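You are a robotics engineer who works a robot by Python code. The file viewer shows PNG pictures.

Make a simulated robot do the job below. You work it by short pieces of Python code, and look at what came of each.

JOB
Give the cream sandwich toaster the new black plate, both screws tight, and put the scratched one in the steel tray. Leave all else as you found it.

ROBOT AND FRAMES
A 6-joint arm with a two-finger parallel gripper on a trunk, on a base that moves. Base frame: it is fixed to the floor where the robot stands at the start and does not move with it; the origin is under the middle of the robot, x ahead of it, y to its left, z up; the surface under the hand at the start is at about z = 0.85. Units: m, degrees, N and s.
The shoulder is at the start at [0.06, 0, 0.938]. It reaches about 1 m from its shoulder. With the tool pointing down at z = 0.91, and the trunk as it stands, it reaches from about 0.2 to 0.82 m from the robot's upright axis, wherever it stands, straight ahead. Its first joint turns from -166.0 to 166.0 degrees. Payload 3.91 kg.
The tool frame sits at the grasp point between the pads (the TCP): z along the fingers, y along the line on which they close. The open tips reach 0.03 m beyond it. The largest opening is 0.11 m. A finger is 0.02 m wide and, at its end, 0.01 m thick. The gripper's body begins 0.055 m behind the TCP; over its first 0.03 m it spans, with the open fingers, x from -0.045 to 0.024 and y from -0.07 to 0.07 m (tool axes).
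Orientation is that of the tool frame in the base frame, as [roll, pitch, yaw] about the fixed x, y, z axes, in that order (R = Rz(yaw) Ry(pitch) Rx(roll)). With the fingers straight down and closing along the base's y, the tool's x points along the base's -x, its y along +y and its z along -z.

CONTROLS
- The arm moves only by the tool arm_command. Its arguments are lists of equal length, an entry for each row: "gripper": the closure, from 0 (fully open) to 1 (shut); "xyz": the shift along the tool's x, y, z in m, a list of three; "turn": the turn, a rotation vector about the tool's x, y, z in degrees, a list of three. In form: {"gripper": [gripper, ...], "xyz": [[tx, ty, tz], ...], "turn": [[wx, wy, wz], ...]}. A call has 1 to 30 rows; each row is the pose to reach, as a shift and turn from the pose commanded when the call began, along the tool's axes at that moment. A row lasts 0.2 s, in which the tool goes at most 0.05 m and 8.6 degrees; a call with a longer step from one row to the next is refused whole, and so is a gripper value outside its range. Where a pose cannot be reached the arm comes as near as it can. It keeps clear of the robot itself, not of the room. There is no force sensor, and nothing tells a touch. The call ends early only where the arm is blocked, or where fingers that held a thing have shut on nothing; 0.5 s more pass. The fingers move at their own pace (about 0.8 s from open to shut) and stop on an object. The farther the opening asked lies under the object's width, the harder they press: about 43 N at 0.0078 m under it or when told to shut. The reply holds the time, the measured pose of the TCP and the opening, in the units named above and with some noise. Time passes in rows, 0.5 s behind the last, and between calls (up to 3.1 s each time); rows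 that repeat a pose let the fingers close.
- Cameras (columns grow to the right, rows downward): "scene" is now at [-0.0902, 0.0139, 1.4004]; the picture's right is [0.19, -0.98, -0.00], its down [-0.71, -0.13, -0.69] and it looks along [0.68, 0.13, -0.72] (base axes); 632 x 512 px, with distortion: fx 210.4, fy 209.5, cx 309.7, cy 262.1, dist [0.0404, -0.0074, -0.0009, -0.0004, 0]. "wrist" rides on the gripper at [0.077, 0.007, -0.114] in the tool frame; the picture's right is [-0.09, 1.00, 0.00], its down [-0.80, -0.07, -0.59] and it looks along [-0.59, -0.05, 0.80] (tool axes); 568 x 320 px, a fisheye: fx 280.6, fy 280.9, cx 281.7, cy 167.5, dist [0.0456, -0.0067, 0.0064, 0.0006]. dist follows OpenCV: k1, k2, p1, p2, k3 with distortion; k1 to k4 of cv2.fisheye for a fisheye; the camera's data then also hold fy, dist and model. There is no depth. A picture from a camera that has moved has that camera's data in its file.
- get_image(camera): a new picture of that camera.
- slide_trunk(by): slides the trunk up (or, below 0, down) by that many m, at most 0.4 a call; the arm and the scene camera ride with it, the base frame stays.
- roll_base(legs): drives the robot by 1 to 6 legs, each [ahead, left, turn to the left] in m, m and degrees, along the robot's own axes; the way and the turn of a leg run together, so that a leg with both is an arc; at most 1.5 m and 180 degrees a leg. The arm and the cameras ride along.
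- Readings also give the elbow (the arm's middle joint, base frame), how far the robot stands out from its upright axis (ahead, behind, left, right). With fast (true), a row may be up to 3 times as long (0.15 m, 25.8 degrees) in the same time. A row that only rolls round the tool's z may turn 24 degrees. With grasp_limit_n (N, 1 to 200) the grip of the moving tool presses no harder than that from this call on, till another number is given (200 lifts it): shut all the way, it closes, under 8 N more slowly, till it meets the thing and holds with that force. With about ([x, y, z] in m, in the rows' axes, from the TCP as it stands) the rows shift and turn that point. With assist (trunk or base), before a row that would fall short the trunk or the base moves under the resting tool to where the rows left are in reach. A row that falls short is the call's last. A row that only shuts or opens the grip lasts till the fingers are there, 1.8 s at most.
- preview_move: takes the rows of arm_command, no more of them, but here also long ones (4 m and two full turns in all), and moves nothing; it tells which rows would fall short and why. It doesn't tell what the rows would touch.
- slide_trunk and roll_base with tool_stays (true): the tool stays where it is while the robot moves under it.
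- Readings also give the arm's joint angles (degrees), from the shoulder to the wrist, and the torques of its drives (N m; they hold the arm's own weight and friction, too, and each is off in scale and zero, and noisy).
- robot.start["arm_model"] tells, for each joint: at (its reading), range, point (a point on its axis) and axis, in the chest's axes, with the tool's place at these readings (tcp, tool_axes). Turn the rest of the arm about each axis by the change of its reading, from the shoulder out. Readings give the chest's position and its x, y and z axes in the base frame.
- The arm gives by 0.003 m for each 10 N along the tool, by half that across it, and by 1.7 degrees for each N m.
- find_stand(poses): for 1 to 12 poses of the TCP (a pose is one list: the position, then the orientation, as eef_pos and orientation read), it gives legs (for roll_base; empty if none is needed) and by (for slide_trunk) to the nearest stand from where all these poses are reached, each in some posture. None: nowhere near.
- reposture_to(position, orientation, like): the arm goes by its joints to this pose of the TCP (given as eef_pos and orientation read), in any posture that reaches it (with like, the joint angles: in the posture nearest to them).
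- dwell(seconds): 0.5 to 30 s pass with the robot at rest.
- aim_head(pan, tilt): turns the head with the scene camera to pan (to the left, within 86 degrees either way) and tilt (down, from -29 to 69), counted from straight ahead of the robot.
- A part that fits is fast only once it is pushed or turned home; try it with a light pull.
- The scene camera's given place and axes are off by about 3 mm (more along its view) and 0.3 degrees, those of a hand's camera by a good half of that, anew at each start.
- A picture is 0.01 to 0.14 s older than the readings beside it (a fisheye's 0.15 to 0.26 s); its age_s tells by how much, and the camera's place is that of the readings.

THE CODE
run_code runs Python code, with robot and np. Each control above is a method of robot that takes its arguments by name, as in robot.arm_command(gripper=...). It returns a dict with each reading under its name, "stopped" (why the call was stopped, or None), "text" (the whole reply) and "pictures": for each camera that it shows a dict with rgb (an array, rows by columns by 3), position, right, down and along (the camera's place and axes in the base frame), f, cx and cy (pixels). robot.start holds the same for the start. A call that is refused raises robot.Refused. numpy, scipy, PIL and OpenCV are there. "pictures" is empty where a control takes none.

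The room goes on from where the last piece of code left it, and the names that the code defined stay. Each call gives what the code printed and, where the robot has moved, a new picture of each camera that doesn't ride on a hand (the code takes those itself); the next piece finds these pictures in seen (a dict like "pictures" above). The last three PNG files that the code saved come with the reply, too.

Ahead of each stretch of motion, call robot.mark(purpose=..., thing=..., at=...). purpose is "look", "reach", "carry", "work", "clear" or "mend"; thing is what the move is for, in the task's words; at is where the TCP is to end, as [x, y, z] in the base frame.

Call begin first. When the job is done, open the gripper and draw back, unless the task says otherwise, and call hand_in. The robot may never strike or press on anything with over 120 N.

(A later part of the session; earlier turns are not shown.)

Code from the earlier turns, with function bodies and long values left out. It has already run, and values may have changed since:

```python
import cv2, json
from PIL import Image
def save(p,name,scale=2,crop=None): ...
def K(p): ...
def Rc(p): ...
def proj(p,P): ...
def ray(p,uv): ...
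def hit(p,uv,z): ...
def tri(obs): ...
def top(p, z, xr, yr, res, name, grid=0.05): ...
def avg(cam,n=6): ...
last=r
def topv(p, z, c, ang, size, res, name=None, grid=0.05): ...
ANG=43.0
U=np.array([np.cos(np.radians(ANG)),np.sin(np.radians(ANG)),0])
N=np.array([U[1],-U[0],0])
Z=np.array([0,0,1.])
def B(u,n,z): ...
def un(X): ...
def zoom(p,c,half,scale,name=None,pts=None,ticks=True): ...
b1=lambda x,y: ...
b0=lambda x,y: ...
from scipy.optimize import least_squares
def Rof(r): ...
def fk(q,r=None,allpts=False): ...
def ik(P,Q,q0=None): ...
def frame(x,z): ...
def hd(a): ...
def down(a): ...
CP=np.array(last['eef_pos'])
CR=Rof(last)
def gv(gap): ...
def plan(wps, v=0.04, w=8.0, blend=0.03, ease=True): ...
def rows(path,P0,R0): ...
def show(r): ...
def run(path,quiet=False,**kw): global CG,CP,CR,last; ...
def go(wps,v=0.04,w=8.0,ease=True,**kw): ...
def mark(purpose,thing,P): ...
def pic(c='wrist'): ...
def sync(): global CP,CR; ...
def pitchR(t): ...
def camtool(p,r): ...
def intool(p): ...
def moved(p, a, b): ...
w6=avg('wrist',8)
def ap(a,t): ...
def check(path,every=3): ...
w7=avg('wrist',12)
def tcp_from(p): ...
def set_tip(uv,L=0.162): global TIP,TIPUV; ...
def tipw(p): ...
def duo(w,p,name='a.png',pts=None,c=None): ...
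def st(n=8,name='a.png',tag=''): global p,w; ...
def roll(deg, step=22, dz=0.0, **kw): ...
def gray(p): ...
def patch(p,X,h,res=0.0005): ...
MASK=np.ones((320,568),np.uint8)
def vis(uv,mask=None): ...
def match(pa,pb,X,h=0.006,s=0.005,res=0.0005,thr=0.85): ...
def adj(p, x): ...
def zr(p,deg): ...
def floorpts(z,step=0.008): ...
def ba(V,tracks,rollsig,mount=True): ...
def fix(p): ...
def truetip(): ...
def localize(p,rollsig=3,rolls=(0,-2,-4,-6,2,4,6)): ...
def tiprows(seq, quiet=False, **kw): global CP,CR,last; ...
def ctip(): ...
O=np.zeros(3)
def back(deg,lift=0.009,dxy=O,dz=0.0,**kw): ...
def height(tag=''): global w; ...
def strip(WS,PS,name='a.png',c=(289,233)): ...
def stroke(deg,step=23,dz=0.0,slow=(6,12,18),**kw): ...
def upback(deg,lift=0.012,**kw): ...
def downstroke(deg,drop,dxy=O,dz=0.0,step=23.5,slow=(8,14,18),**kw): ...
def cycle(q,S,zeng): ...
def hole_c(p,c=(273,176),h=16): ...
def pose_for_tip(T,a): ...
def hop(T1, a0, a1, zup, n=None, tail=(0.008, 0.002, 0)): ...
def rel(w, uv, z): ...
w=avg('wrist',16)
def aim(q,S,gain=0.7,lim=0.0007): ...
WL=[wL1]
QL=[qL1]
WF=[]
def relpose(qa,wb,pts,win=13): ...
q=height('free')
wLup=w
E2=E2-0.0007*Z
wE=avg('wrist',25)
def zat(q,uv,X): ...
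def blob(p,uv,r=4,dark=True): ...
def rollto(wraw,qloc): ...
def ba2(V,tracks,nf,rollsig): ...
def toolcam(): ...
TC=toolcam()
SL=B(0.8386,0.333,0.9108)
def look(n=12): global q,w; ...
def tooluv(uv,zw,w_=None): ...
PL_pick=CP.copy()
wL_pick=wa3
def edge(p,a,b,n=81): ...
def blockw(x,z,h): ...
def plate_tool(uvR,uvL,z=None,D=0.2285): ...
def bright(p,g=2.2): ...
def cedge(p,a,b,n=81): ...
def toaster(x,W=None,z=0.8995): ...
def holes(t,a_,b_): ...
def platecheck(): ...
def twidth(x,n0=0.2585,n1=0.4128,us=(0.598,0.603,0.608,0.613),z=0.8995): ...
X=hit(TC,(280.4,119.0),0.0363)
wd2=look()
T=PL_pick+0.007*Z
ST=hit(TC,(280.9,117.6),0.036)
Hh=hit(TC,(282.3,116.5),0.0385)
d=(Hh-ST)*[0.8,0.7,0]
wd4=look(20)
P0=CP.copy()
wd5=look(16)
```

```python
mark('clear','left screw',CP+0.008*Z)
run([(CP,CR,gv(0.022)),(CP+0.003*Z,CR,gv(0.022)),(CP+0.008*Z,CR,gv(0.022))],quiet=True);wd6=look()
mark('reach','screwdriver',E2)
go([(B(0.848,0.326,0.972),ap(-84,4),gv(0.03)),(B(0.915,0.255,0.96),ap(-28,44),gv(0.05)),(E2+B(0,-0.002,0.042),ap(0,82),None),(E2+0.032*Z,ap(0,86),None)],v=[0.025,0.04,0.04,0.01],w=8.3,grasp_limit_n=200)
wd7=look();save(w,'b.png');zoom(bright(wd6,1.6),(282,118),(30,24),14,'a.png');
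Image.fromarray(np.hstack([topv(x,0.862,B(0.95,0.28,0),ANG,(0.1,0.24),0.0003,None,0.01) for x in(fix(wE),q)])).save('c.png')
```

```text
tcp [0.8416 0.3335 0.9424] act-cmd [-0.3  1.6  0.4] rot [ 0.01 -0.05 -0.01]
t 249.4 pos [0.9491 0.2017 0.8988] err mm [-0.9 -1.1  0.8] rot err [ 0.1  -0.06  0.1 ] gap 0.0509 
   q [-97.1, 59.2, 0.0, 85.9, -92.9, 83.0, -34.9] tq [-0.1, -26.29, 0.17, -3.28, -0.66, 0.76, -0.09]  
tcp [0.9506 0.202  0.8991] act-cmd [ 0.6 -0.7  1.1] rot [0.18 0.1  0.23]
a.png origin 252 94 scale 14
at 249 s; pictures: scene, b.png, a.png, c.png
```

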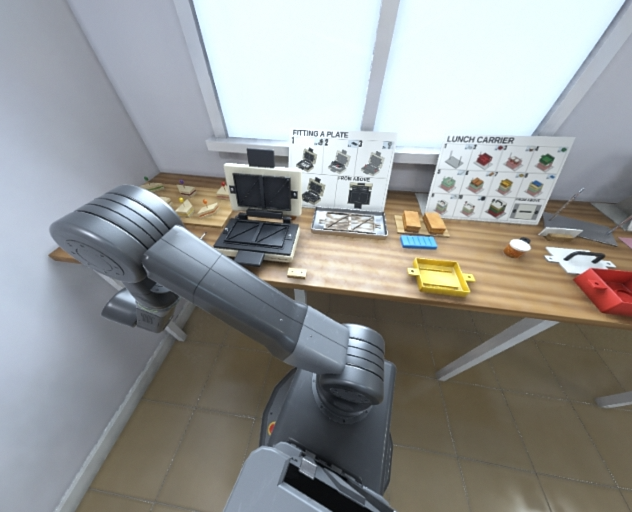

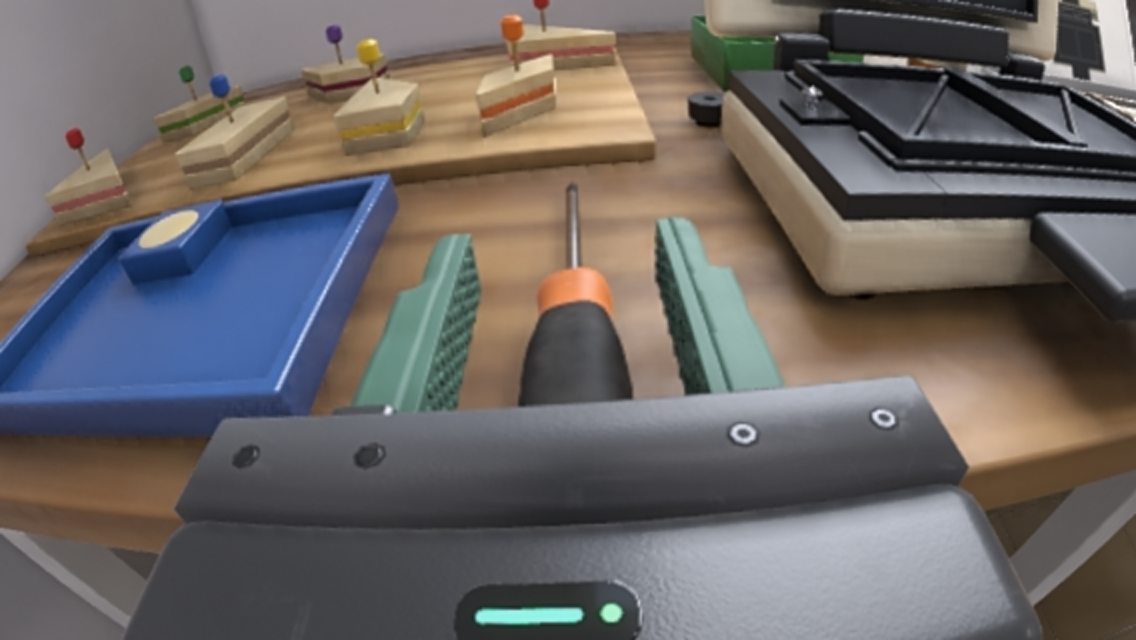

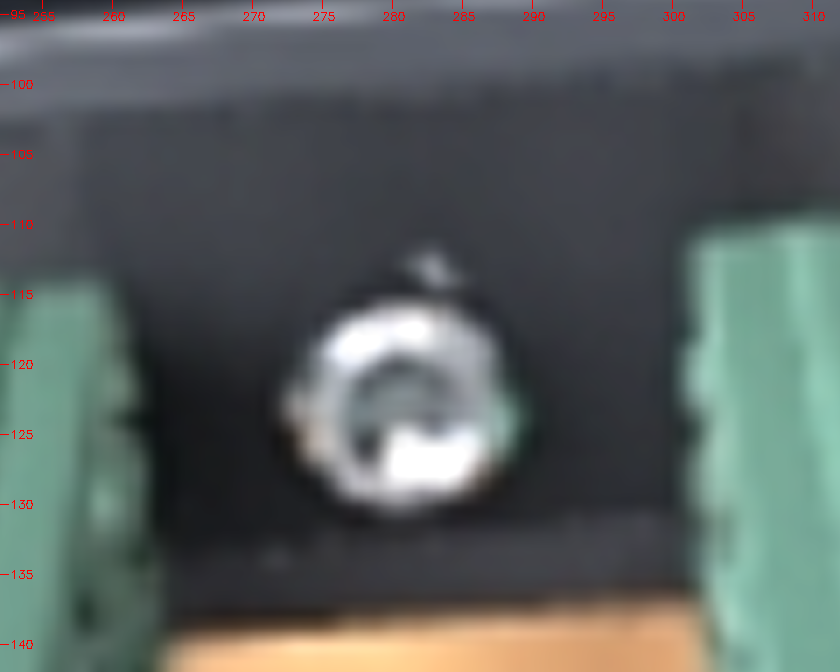

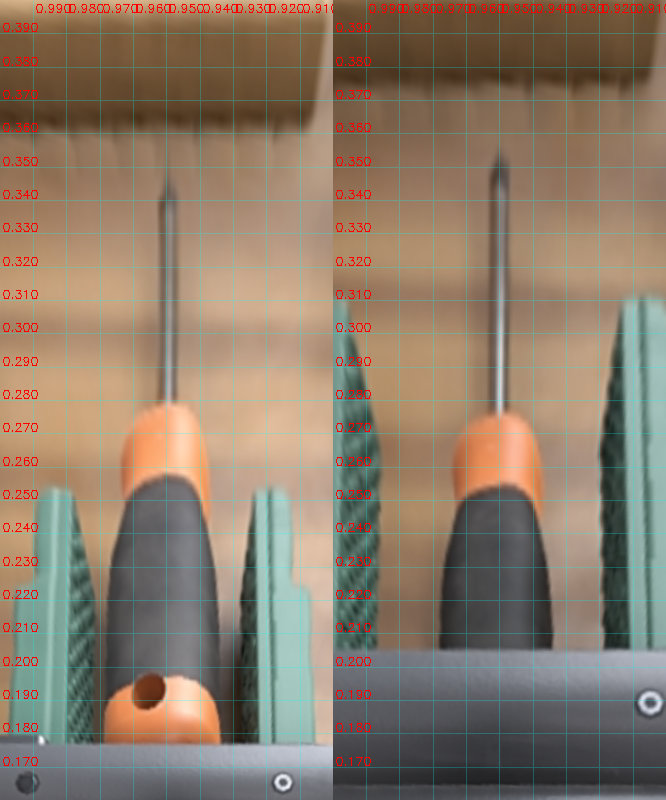

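```python
go([(E2+0.005*Z,None,None),(E2+B(0.0003,0,-0.0006),None,None)],v=[0.014,0.003])
we1=look()
run([(CP,CR,1.0)]);we2=look()
ax=proj(TC,[[0,0,z] for z in(0.1,0.12,0.14,0.162)])
Image.fromarray(np.vstack([np.hstack([zoom(x,(281,80),22,10,pts=ax) for x in(w6,we1,we2)]),np.hstack([zoom(x,(273,176),22,10) for x in(w6,we1,we2)])])).save('a.png')
Image.fromarray(np.hstack([zoom(bright(x,g),(408,19),(24,19),14) for x,g in((wE,1),(w,1.8))])).save('b.png')
```

```text
t 251.1 pos [0.95   0.2015 0.8649] err mm [-0.3 -1.2 -0.5] rot err [ 0.1  -0.06  0.1 ] gap 0.0509 
   q [-97.0, 62.8, 0.0, 85.4, -93.3, 83.1, -31.8] tq [-0.56, -26.25, 0.16, -2.97, -0.49, 0.92, -0.01]  
tcp [0.9505 0.2028 0.8646] act-cmd [ 0.2  0.1 -0.8] rot [0.12 0.11 0.19]
t 252.2 pos [0.9503 0.2015 0.8651] err mm [-0.  -1.2 -0.3] rot err [-0.01 -0.22  0.11] gap 0.0326 
   q [-97.0, 62.9, 0.0, 85.2, -93.3, 83.3, -32.0] tq [0.31, -25.36, 0.38, -2.57, -0.43, 0.7, -0.05]  
tcp [0.9507 0.2023 0.8654] act-cmd [ 0.4 -0.4  0. ] rot [-0.01 -0.11  0.17]
at 252 s; pictures: scene, a.png, b.png
```

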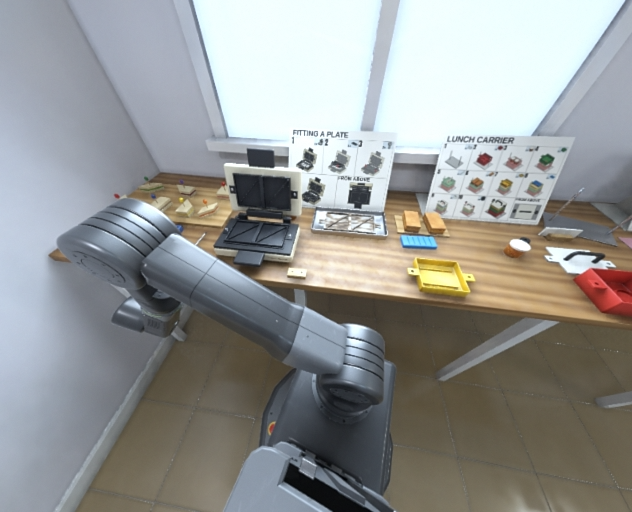

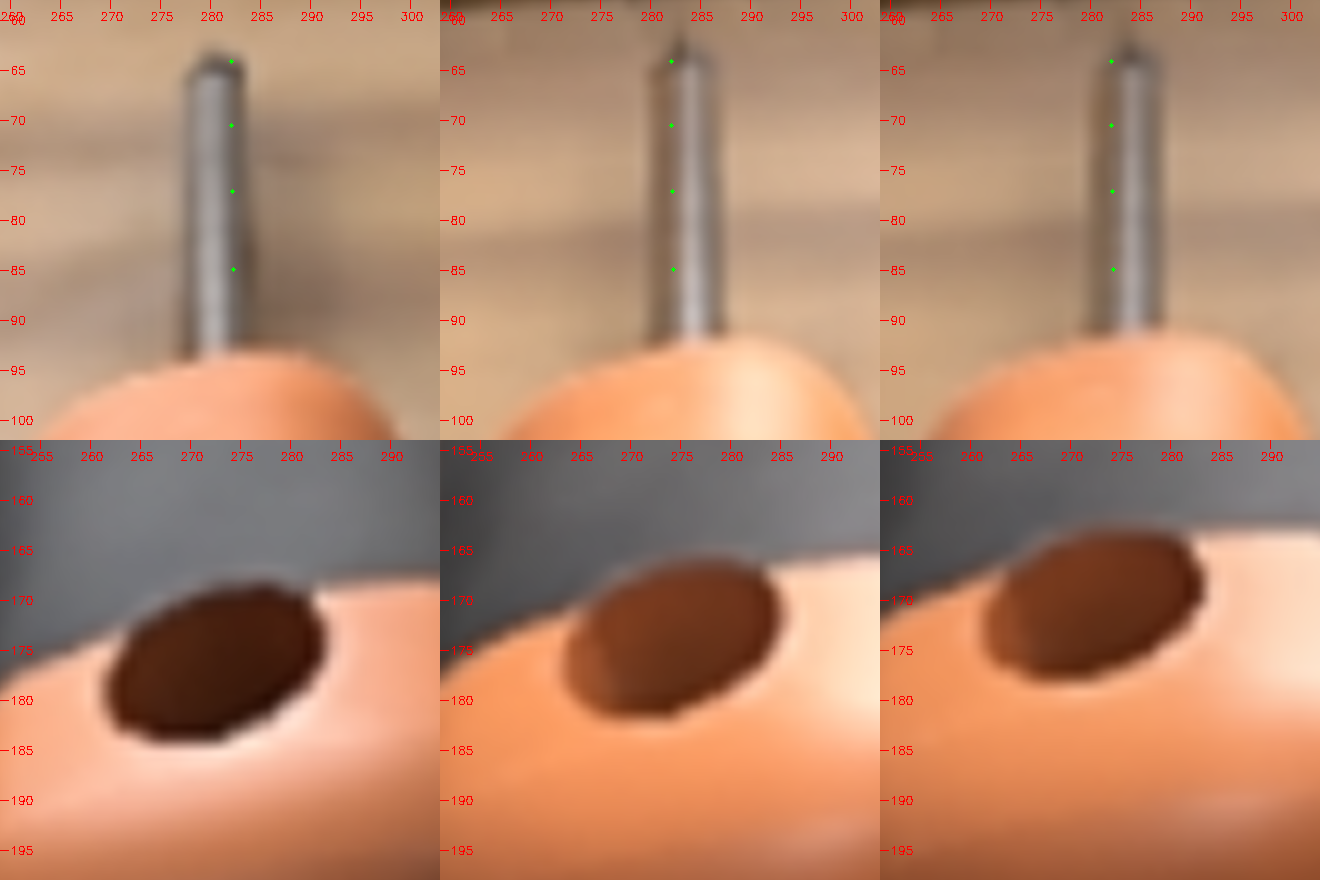

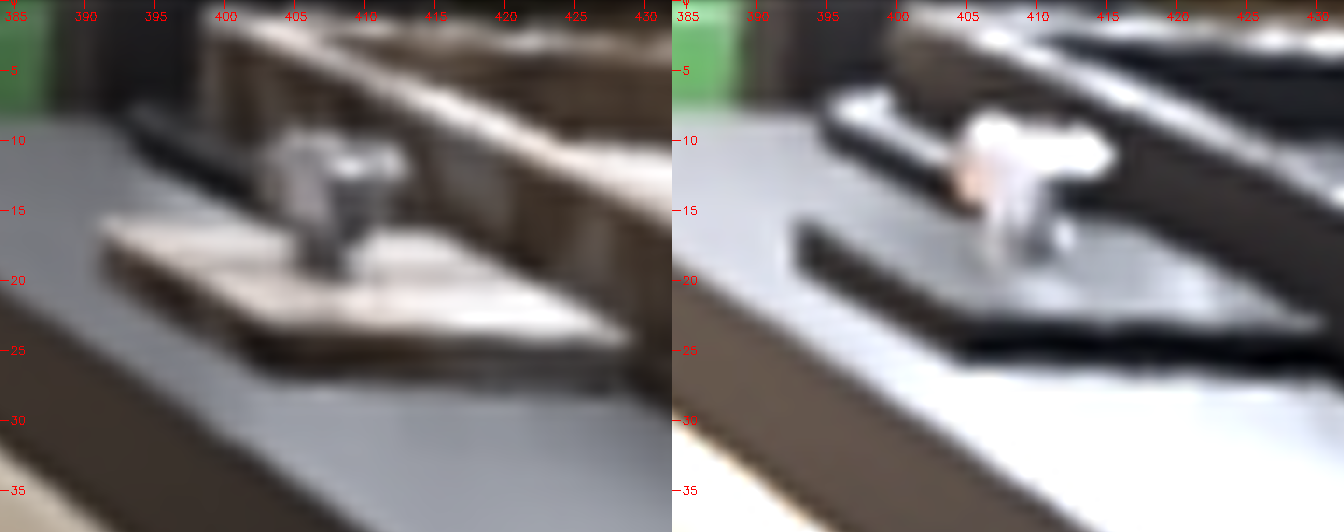

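```python
set_tip((283.2,64.0));TT=truetip();print(TT)
Tl=B(0.8389,0.3318,0.9175)
Pl,Rl=pose_for_tip(Tl,39.3)
path=plan([(E2+0.032*Z,ap(0,83),None),(B(0.942,0.25,1.02),ap(5,45),None),(B(0.89,0.31,1.10),ap(25,15),None),(Pl+0.018*Z,Rl,None),(Pl+0.004*Z,Rl,None),(Pl,Rl,None)],v=[0.025,0.04,0.04,0.03,0.008,0.002])
check(path,4)
mark('carry','screwdriver to the left screw',Pl)
run(path);wf1=look(16);p=avg('scene',10)
duo(bright(w,1.6),p,pts=[TIPUV,proj(q,SL)]);save(w,'b.png');print(un(tipw(q)))
```

```text
TIP [0.00030408 0.001606   0.162     ]
[0.00005077 0.00114631 0.16200351]
0 [-96.9  61.9   0.   85.4 -92.8  82.6 -32.7] 0.0 tip [0.9502 0.3642 0.8592]
4 [-93.9  44.8   0.   83.6 -73.4  64.  -58.8] 0.0 tip [0.9519 0.3717 0.8895]
8 [ -84.9   34.9    0.    67.3  -31.3   63.8 -111.4] 0.0 tip [0.9374 0.3604 0.9167]
12 [ -71.6   36.8    0.    47.4   -3.4   89.5 -154.3] 0.0 tip [0.8732 0.3387 0.9379]
16 [ -68.4   38.5    0.    46.4    0.1   95.  -164.2] 0.0 tip [0.8398 0.331  0.9195]
18 [ -68.4   38.6    0.    46.7    0.1   94.6 -164.2] 0.0 tip [0.8398 0.331  0.9175]
t 256.7 pos [0.8377 0.3309 1.08  ] err mm [-2.1 -0.2  0.5] rot err [-0. -0.  0.] gap 0.0323 
   q [-68.6, 38.4, 0.0, 46.8, -0.1, 94.7, -164.0] tq [-0.33, -24.0, 0.29, -7.54, -1.03, -0.1, -0.05]  
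tcp [0.8394 0.3313 1.0801] act-cmd [-0.3  0.3  0.6] rot [ 0.07 -0.1  -0.1 ]
[0.8383 0.3319 0.9181]
at 257 s; pictures: scene, a.png, b.png
```

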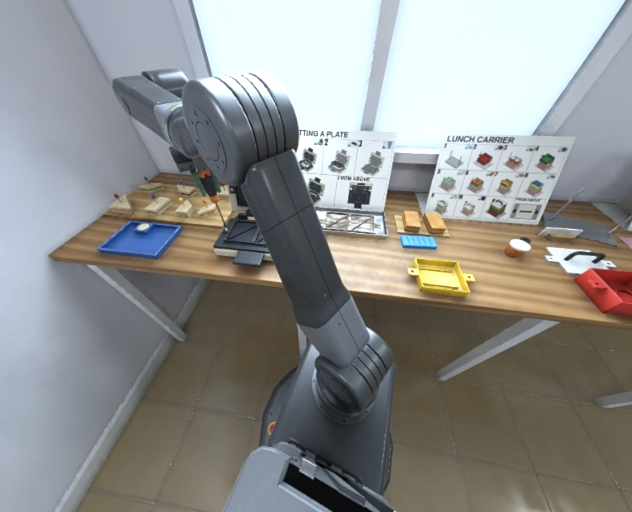

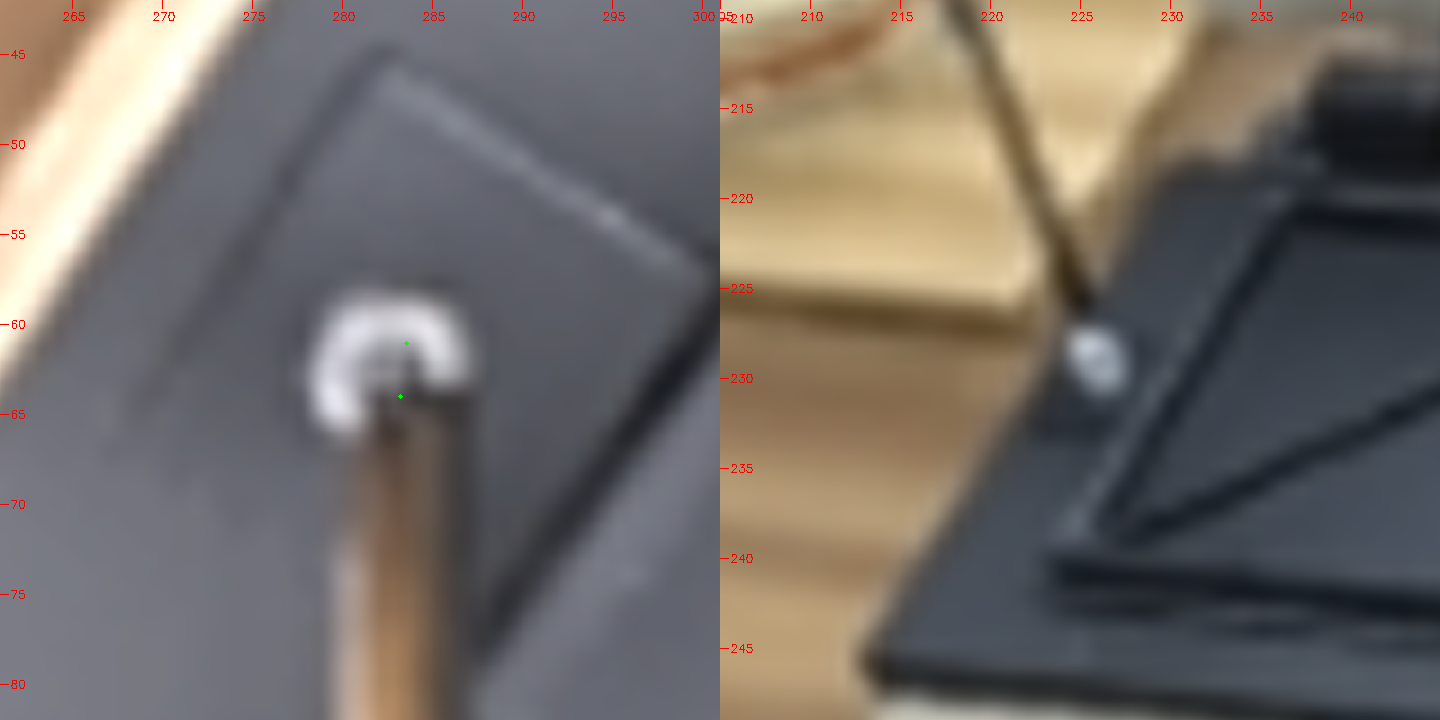

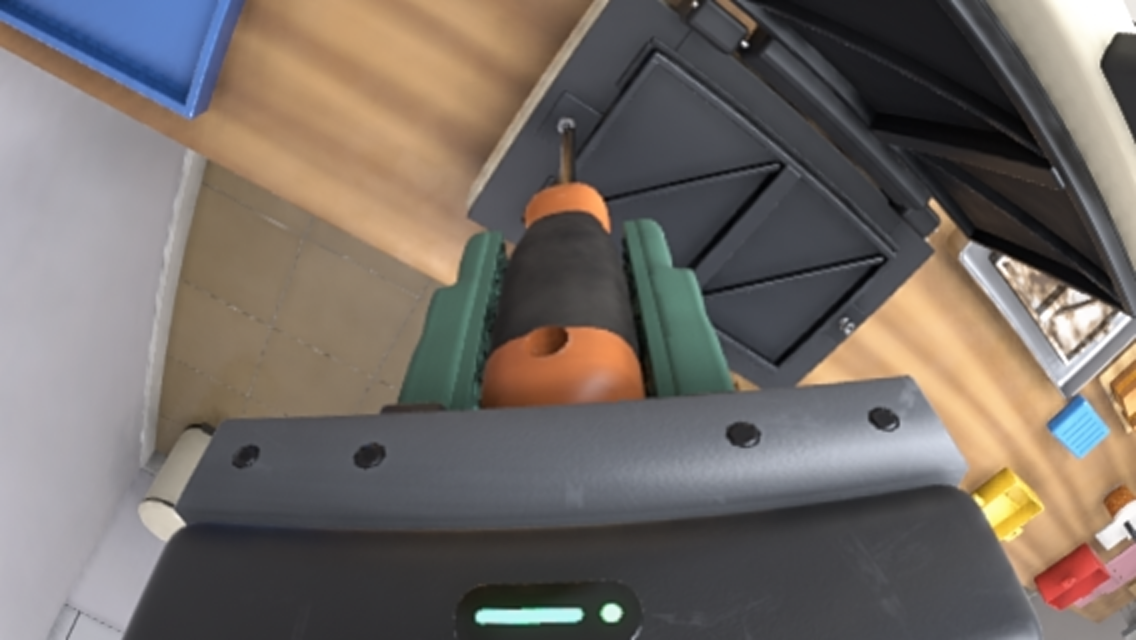

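```python
wf1=avg('wrist',40)
Image.fromarray(np.hstack([zoom(bright(x,g),c,(10,14),24) for x,c,g in((wLup,(281,66),1),(WF[4],(281,66),1),(wf1,(283,66),1.6))])).save('a.png')
Image.fromarray(np.hstack([zoom(x,(283,135),(45,55),7) for x in(wLup,wf1)])).save('b.png')
for x in(w7,wLup,we2,wf1):
    print([np.round(cedge(x,a_,b_),2) for a_,b_ in(((289,86),(289,98)),((285,101),(285,113)),((292,157),(292,174)),((255,108),(268,108)),((297,108),(310,108)))])
```

```text
[array([289.  ,  93.79]), array([285.  , 107.43]), array([292.  , 168.16]), array([262.31, 108.  ]), array([301.55, 108.  ])]
[array([289.  ,  91.83]), array([285.  , 107.43]), array([292.  , 168.31]), array([260.53, 108.  ]), array([304.15, 108.  ])]
[array([289.  ,  91.38]), array([285.  , 105.04]), array([292.  , 163.19]), array([264.71, 108.  ]), array([298.45, 108.  ])]
[array([289.  ,  91.04]), array([285.  , 104.89]), array([292.  , 163.09]), array([262.24, 108.  ]), array([303.51, 108.  ])]
at 257 s; pictures: a.png, b.png
```

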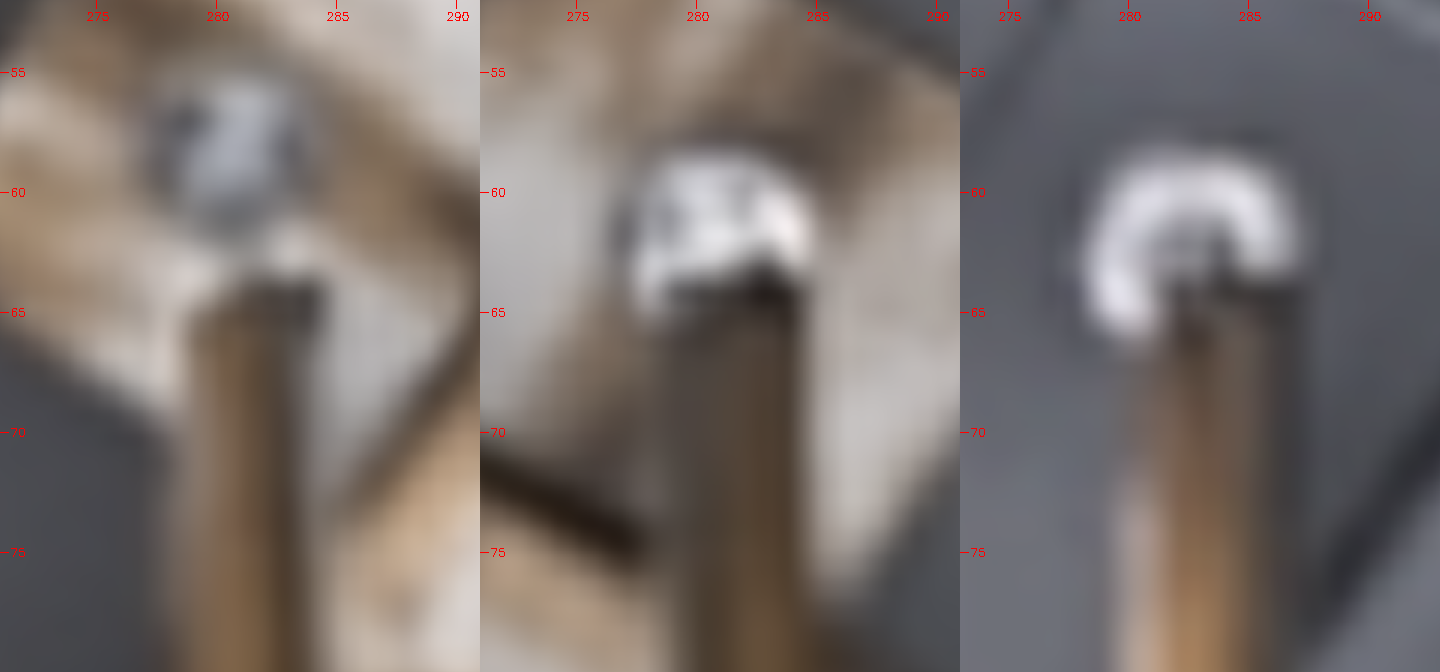

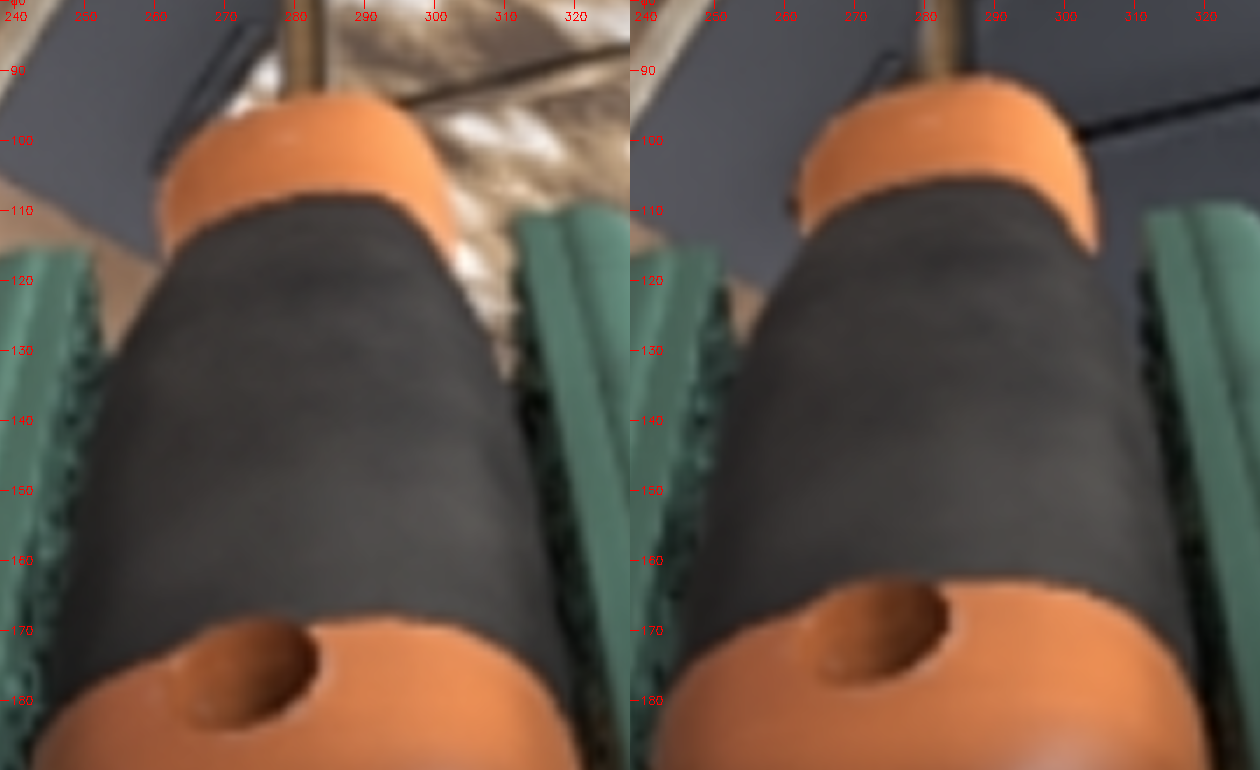

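```python
set_tip((283.7,64.5));TT=truetip();print(TT)
d=CR@np.array([-0.0011,-0.0008,0])
mark('reach','left screw',CP+d-0.006*Z)
tiprows([(d-0.003*Z,0),(d-0.0052*Z,0),(d-0.0058*Z,0)]);wf2=look(24);p=avg('scene',10);print(un(ctip()),un(tipw(q)))
duo(bright(w,1.6),p,pts=[TIPUV,TIPUV-[0.1,0.8+1.1]])
```

```text
TIP [-0.0002562   0.00205694  0.162     ]
[-0.00050999  0.00159667  0.16200314]
t 257.8 pos [0.84   0.3297 1.0735] err mm [ 0.4 -0.  -0.2] rot err [-0. -0.  0.] gap 0.0323 
   q [-68.8, 38.3, 0.0, 48.0, -0.1, 93.6, -163.8] tq [0.05, -23.82, 0.24, -7.7, -1.04, 0.03, -0.07]  
tcp [0.8399 0.3294 1.0735] act-cmd [ 0.2 -0.2 -0.2] rot [ 0.01 -0.06 -0.17]
[0.8381 0.3303 0.9117] [0.8382 0.33   0.9115]
at 258 s; pictures: scene, a.png
```

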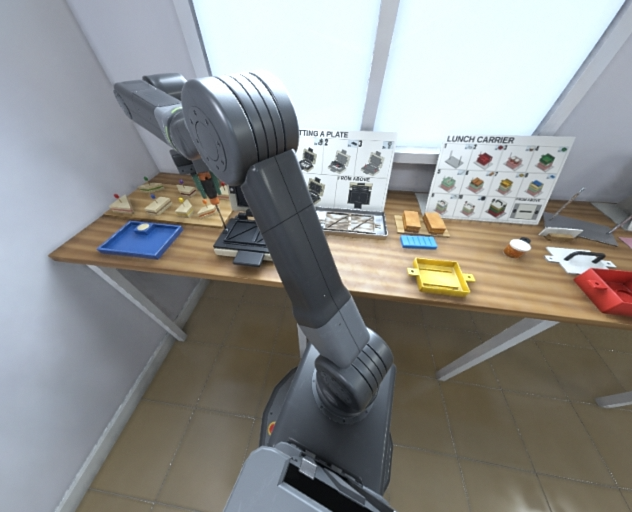

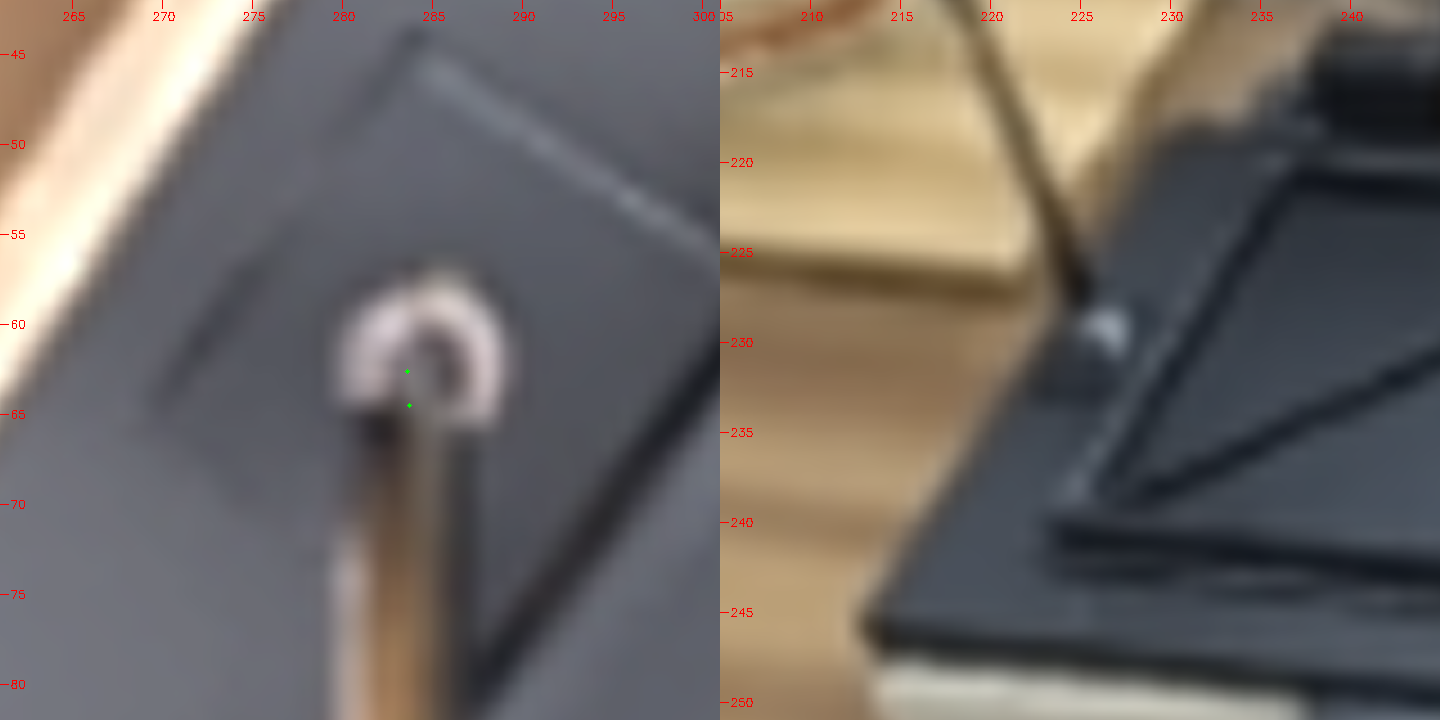

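```python
d=CR@np.array([0.00025,0.0006,0])
mark('work','left screw',CP+d-0.007*Z)
tiprows([(d-z*Z,0) for z in(0.0012,0.003,0.0045,0.0056)]);wf3=look(16);print(un(ctip()),un(tipw(q)),round(fk(last['joint angles'])[0][2],4))
duo(bright(w,1.6),avg('scene',8),pts=[TIPUV,TIPUV-[0.1,0.8]])
```

```text
t 258.6 pos [0.839  0.3294 1.0706] err mm [-0.3 -0.8  2.5] rot err [-0. -0.  0.] gap 0.0323 
   q [-68.7, 38.4, 0.0, 48.4, -0.1, 93.1, -163.8] tq [-0.48, -21.58, 0.27, -5.74, -0.89, -0.18, -0.03]  
tcp [0.8399 0.3328 1.0707] act-cmd [0.6 2.6 2.6] rot [-0.16 -0.03 -0.09]
[0.8378 0.3309 0.9061] [0.8383 0.3339 0.9087] 1.0707
at 259 s; pictures: scene, a.png
```

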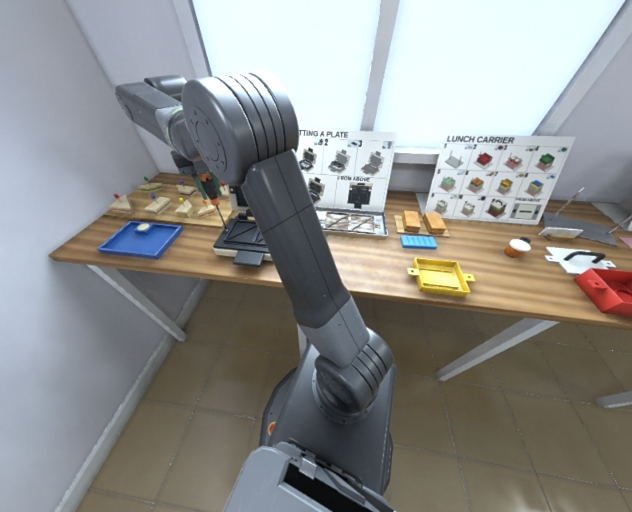

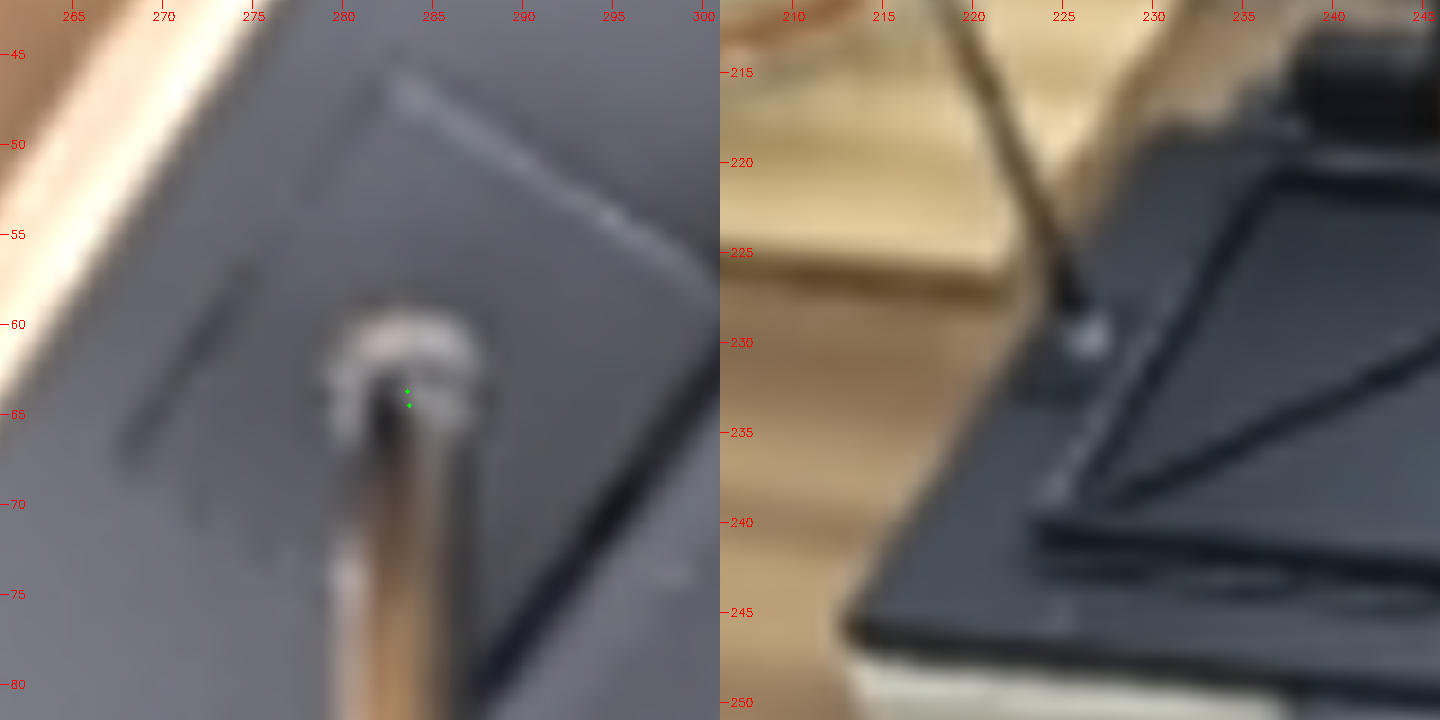

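```python
def zmeas():
    # mean of three readings of the TCP's height
    return (last['eef_pos'][2]+0.0004+fk(last['joint angles'])[0][2]*2+tcp_from(w)[0][2])/4
stroke(326,dz=-0.001,slow=(8,10,12,14,14,14,14,18));wf4=look(16);print('z',round(zmeas(),5))
duo(bright(w,1.6),avg('scene',8),pts=[TIPUV,TIPUV-[0.1,0.8]]);save(w,'b.png')
```

```text
t 262.8 pos [0.838  0.3297 1.0692] err mm [-0.8  0.2  2.1] rot err [-0.04 -0.22  0.4 ] gap 0.0323 
   q [-68.7, 38.4, 0.0, 48.5, -0.1, 93.2, 161.7] tq [-0.92, -20.44, 0.35, -5.16, -0.55, -0.36, -0.07]  
tcp [0.8386 0.3319 1.07  ] act-cmd [-0.2  2.4  2.9] rot [-0.05 -0.27  0.18]
z 1.06986
at 263 s; pictures: scene, a.png, b.png
```

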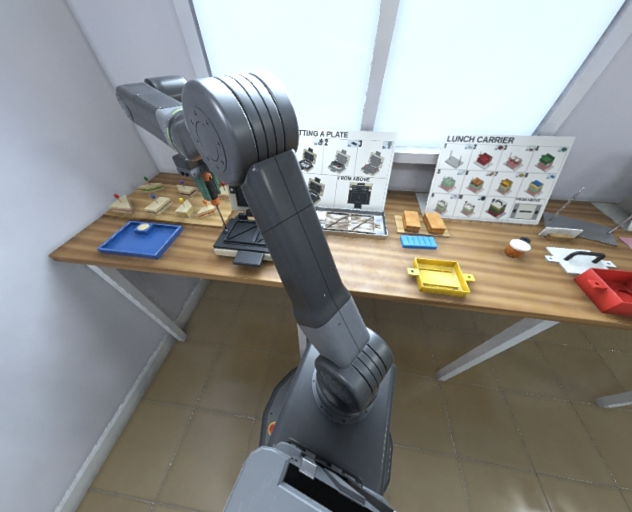

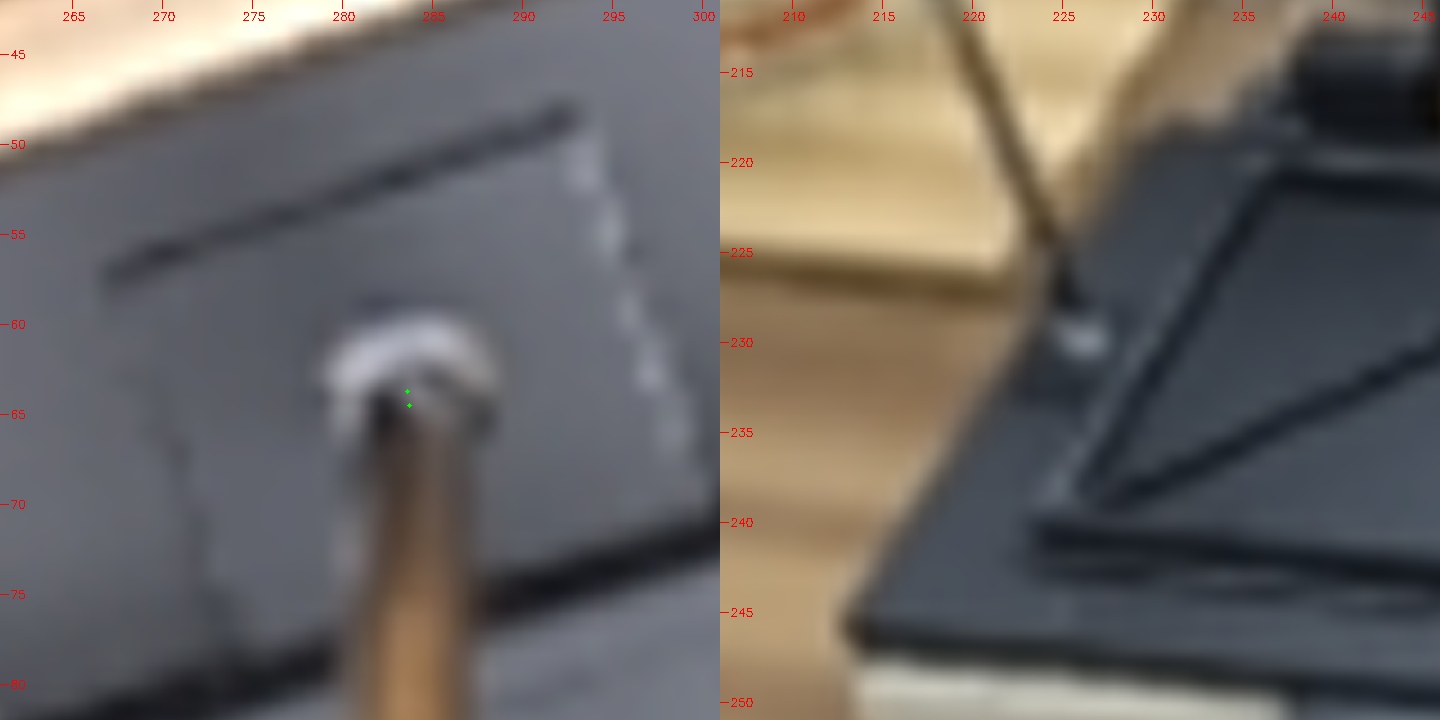

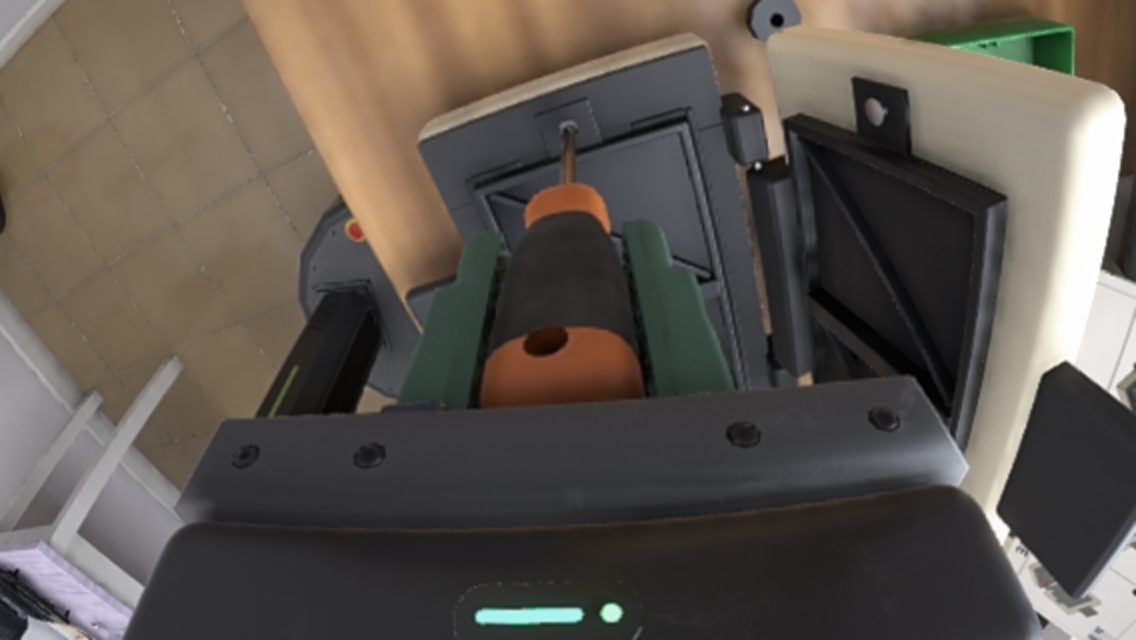

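```python
def model_pts(qq,uv):
    v=ray(qq,uv);o=qq['position'];best=np.full(len(v),np.inf)
    def plane(nrm,dd,cond):
        t=(dd-o@nrm)/(v@nrm);X=o+t[:,None]*v;ok=(t>0)&cond(X@U,X@N,X[:,2])&(t<best);best[ok]=t[ok]
    plane(Z,0.903,lambda u,n,z:(u>0.585)&(u<0.863)&(n>0.25)&(n<0.45))
    plane(N-0.27*Z,0.445-0.27,lambda u,n,z:(u>0.58)&(u<0.865)&(z>0.91)&(z<1.09))
    plane(Z,0.855,lambda u,n,z:(n>0.172)&(n<0.6)&(u>-0.5)&(u<1.4))
    ok=np.isfinite(best);return o+best[ok,None]*v[ok],ok
def bp(p,s):
    g=np.log(gray(p)+25);return cv2.GaussianBlur(g,(0,0),s)-cv2.GaussianBlur(g,(0,0),s*3.5)
def direct(qa,wb):
    m=cv2.erode(MASK,np.ones((19,19),np.uint8));A=bp(qa,1.0);gy,gx=np.gradient(A)
    yy,xx=np.nonzero((np.hypot(gx,gy)>0.012)&(m>0));X,ok=model_pts(qa,np.c_[xx,yy]);xx,yy=xx[ok],yy[ok]
    x=np.zeros(6);q_=dict(qa);q_['rgb']=wb['rgb'];q_.pop('g',None)
    from scipy.ndimage import map_coordinates
    for s_ in(3,1.8,1.0):
        a_=bp(qa,s_)[yy,xx];Bi=bp(wb,s_).astype(float)
        def f(x):
            uv=proj(adj(q_,x),X);return np.r_[(map_coordinates(Bi,[uv[:,1],uv[:,0]],order=1,mode='nearest')-a_)/0.02,x/[.01,.01,.02,.005,.005,.1]]
        r=least_squares(f,x,loss='soft_l1',x_scale=1e-3,max_nfev=25);x=r.x
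    return adj(q_,x),np.median(np.abs(r.fun))
qr=rollto(WL[0],QL[0]);qr=fix(qr)
print([round(float(tipw(direct(qr,x)[0])[2]),5) for x in WL])
QE=fix(zr(wf4,3.0));zs=[tipw(QE)[2]];zm=[zmeas()]
upback(-271);wf5=look(16)
duo(bright(w,1.6),avg('scene',8),pts=[TIPUV,TIPUV-[0.1,0.8+2.4]]);print(un(ctip()))
```

```text
[0.90386, 0.9045, 0.90505, 0.90568, 0.90625, 0.90682, 0.90728, 0.90726]
t 266.2 pos [0.8399 0.332  1.0797] err mm [0.7 0.2 0.6] rot err [ 0.27 -0.23 -0.4 ] gap 0.0323 
   q [-68.6, 38.7, 0.0, 46.6, 0.0, 94.9, -108.6] tq [0.33, -23.4, 0.3, -7.83, -1.09, 0.02, -0.09]  
tcp [0.8406 0.3323 1.0804] act-cmd [1.4 0.5 1.3] rot [ 0.08 -0.2  -0.47]
[0.8378 0.3309 0.9171]
at 266 s; pictures: scene, a.png
```

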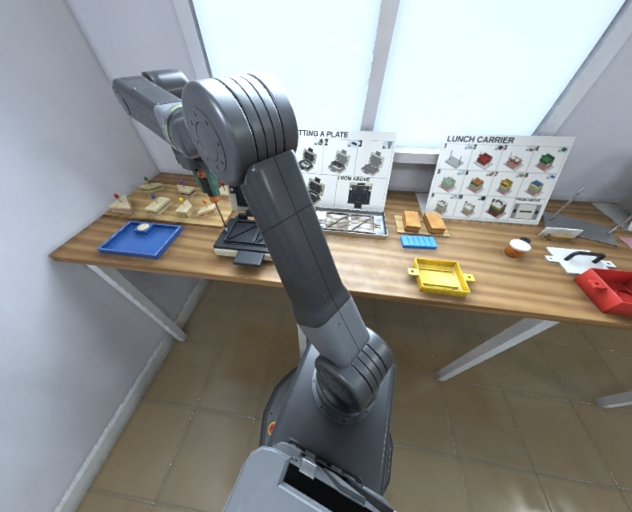

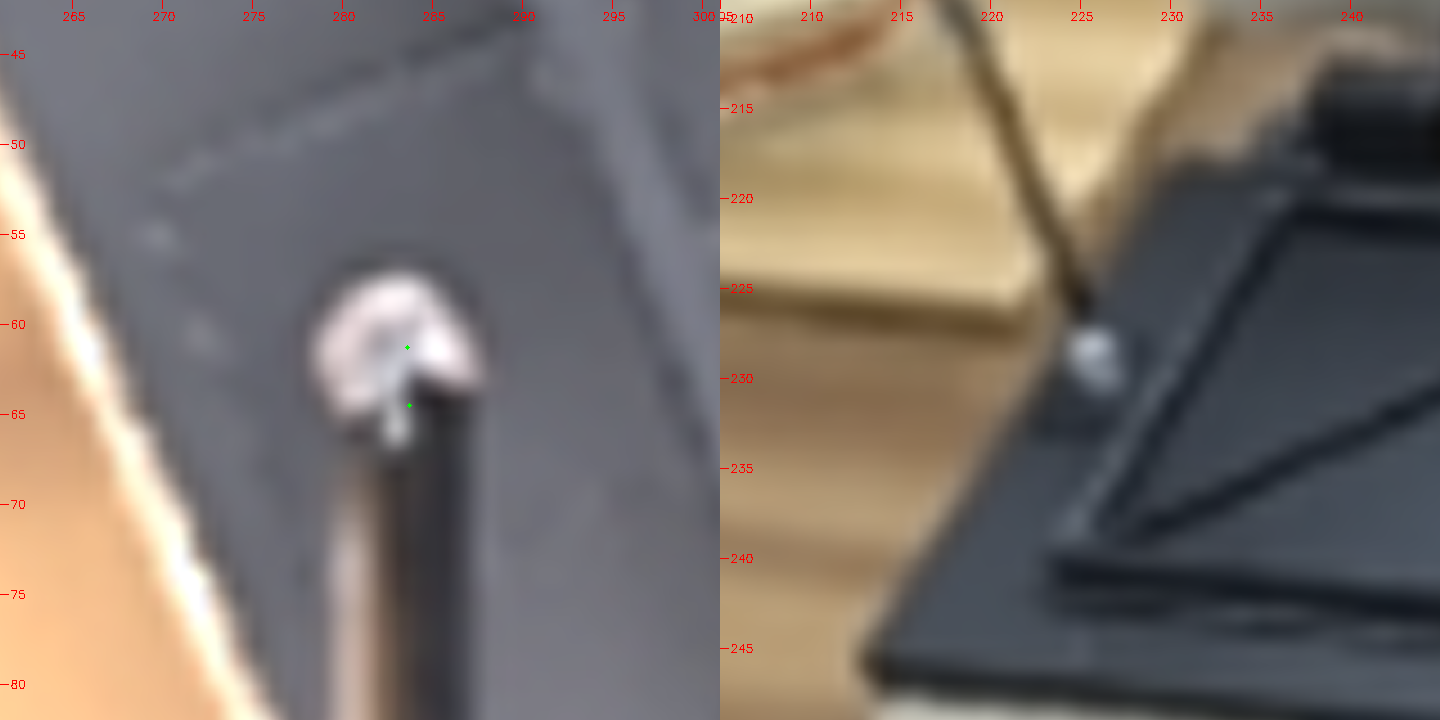

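```python
dxy=CR@np.array([-0.0002,-0.0005,0]);WT=[wf4];WTF=[wf5]
def tighten_stroke(dxy=O):
    downstroke(271,0.0115,dxy,dz=-0.0011);WT.append(look(10));qq,e=direct(QE,w);zs.append(tipw(qq)[2]);zm.append(zmeas())
    print('tip',un(tipw(qq)),round(e,2),'descent mm',np.round(1000*(np.array(zs)-zs[0]),2),np.round(1000*(np.array(zm)-zm[0]),1))
    return -0.001<zs[-1]-zs[-2]<-0.0003 and abs(last['joint torques'][6])<0.25
if tighten_stroke(dxy):
    upback(-271,quiet=True);WTF.append(look(8));tighten_stroke()
Image.fromarray(np.hstack([zoom(bright(x,1.6),(283,62),12,12) for x in WT+WTF])).save('a.png')
```

```text
t 270.1 pos [0.8378 0.3287 1.0689] err mm [-1.5 -0.7  2.4] rot err [-0.14 -0.57 -0.2 ] gap 0.0323 
   q [-68.9, 38.6, 0.0, 48.3, -0.4, 93.4, 162.4] tq [-1.26, -20.46, 0.3, -5.25, -0.19, -0.51, -0.03]  
tcp [0.8408 0.3309 1.0707] act-cmd [1.5 1.4 4.2] rot [-0.07 -0.54 -0.26]
tip [0.837  0.3334 0.9073] 0.58 descent mm [ 0.   -0.78] [ 0.  -0.1]
tcp [0.8394 0.3328 1.0775] act-cmd [-0.4  1.1 -1. ] rot [-0.38 -0.27 -0.32]
t 277.4 pos [0.8388 0.3269 1.0683] err mm [-0.5 -2.5  2.4] rot err [-0.42 -0.34 -0.3 ] gap 0.0323 
   q [-68.9, 38.3, 0.0, 49.0, -0.5, 92.6, 162.5] tq [-0.68, -19.54, 0.25, -5.33, -0.28, -0.24, -0.03]  
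tcp [0.8381 0.3288 1.0688] act-cmd [-1.2 -0.6  2.9] rot [-0.41 -0.28 -0.28]
tip [0.8371 0.3334 0.9069] 0.61 descent mm [ 0.   -0.78 -1.13] [ 0.  -0.1 -1.4]
at 277 s; pictures: scene, a.png
```

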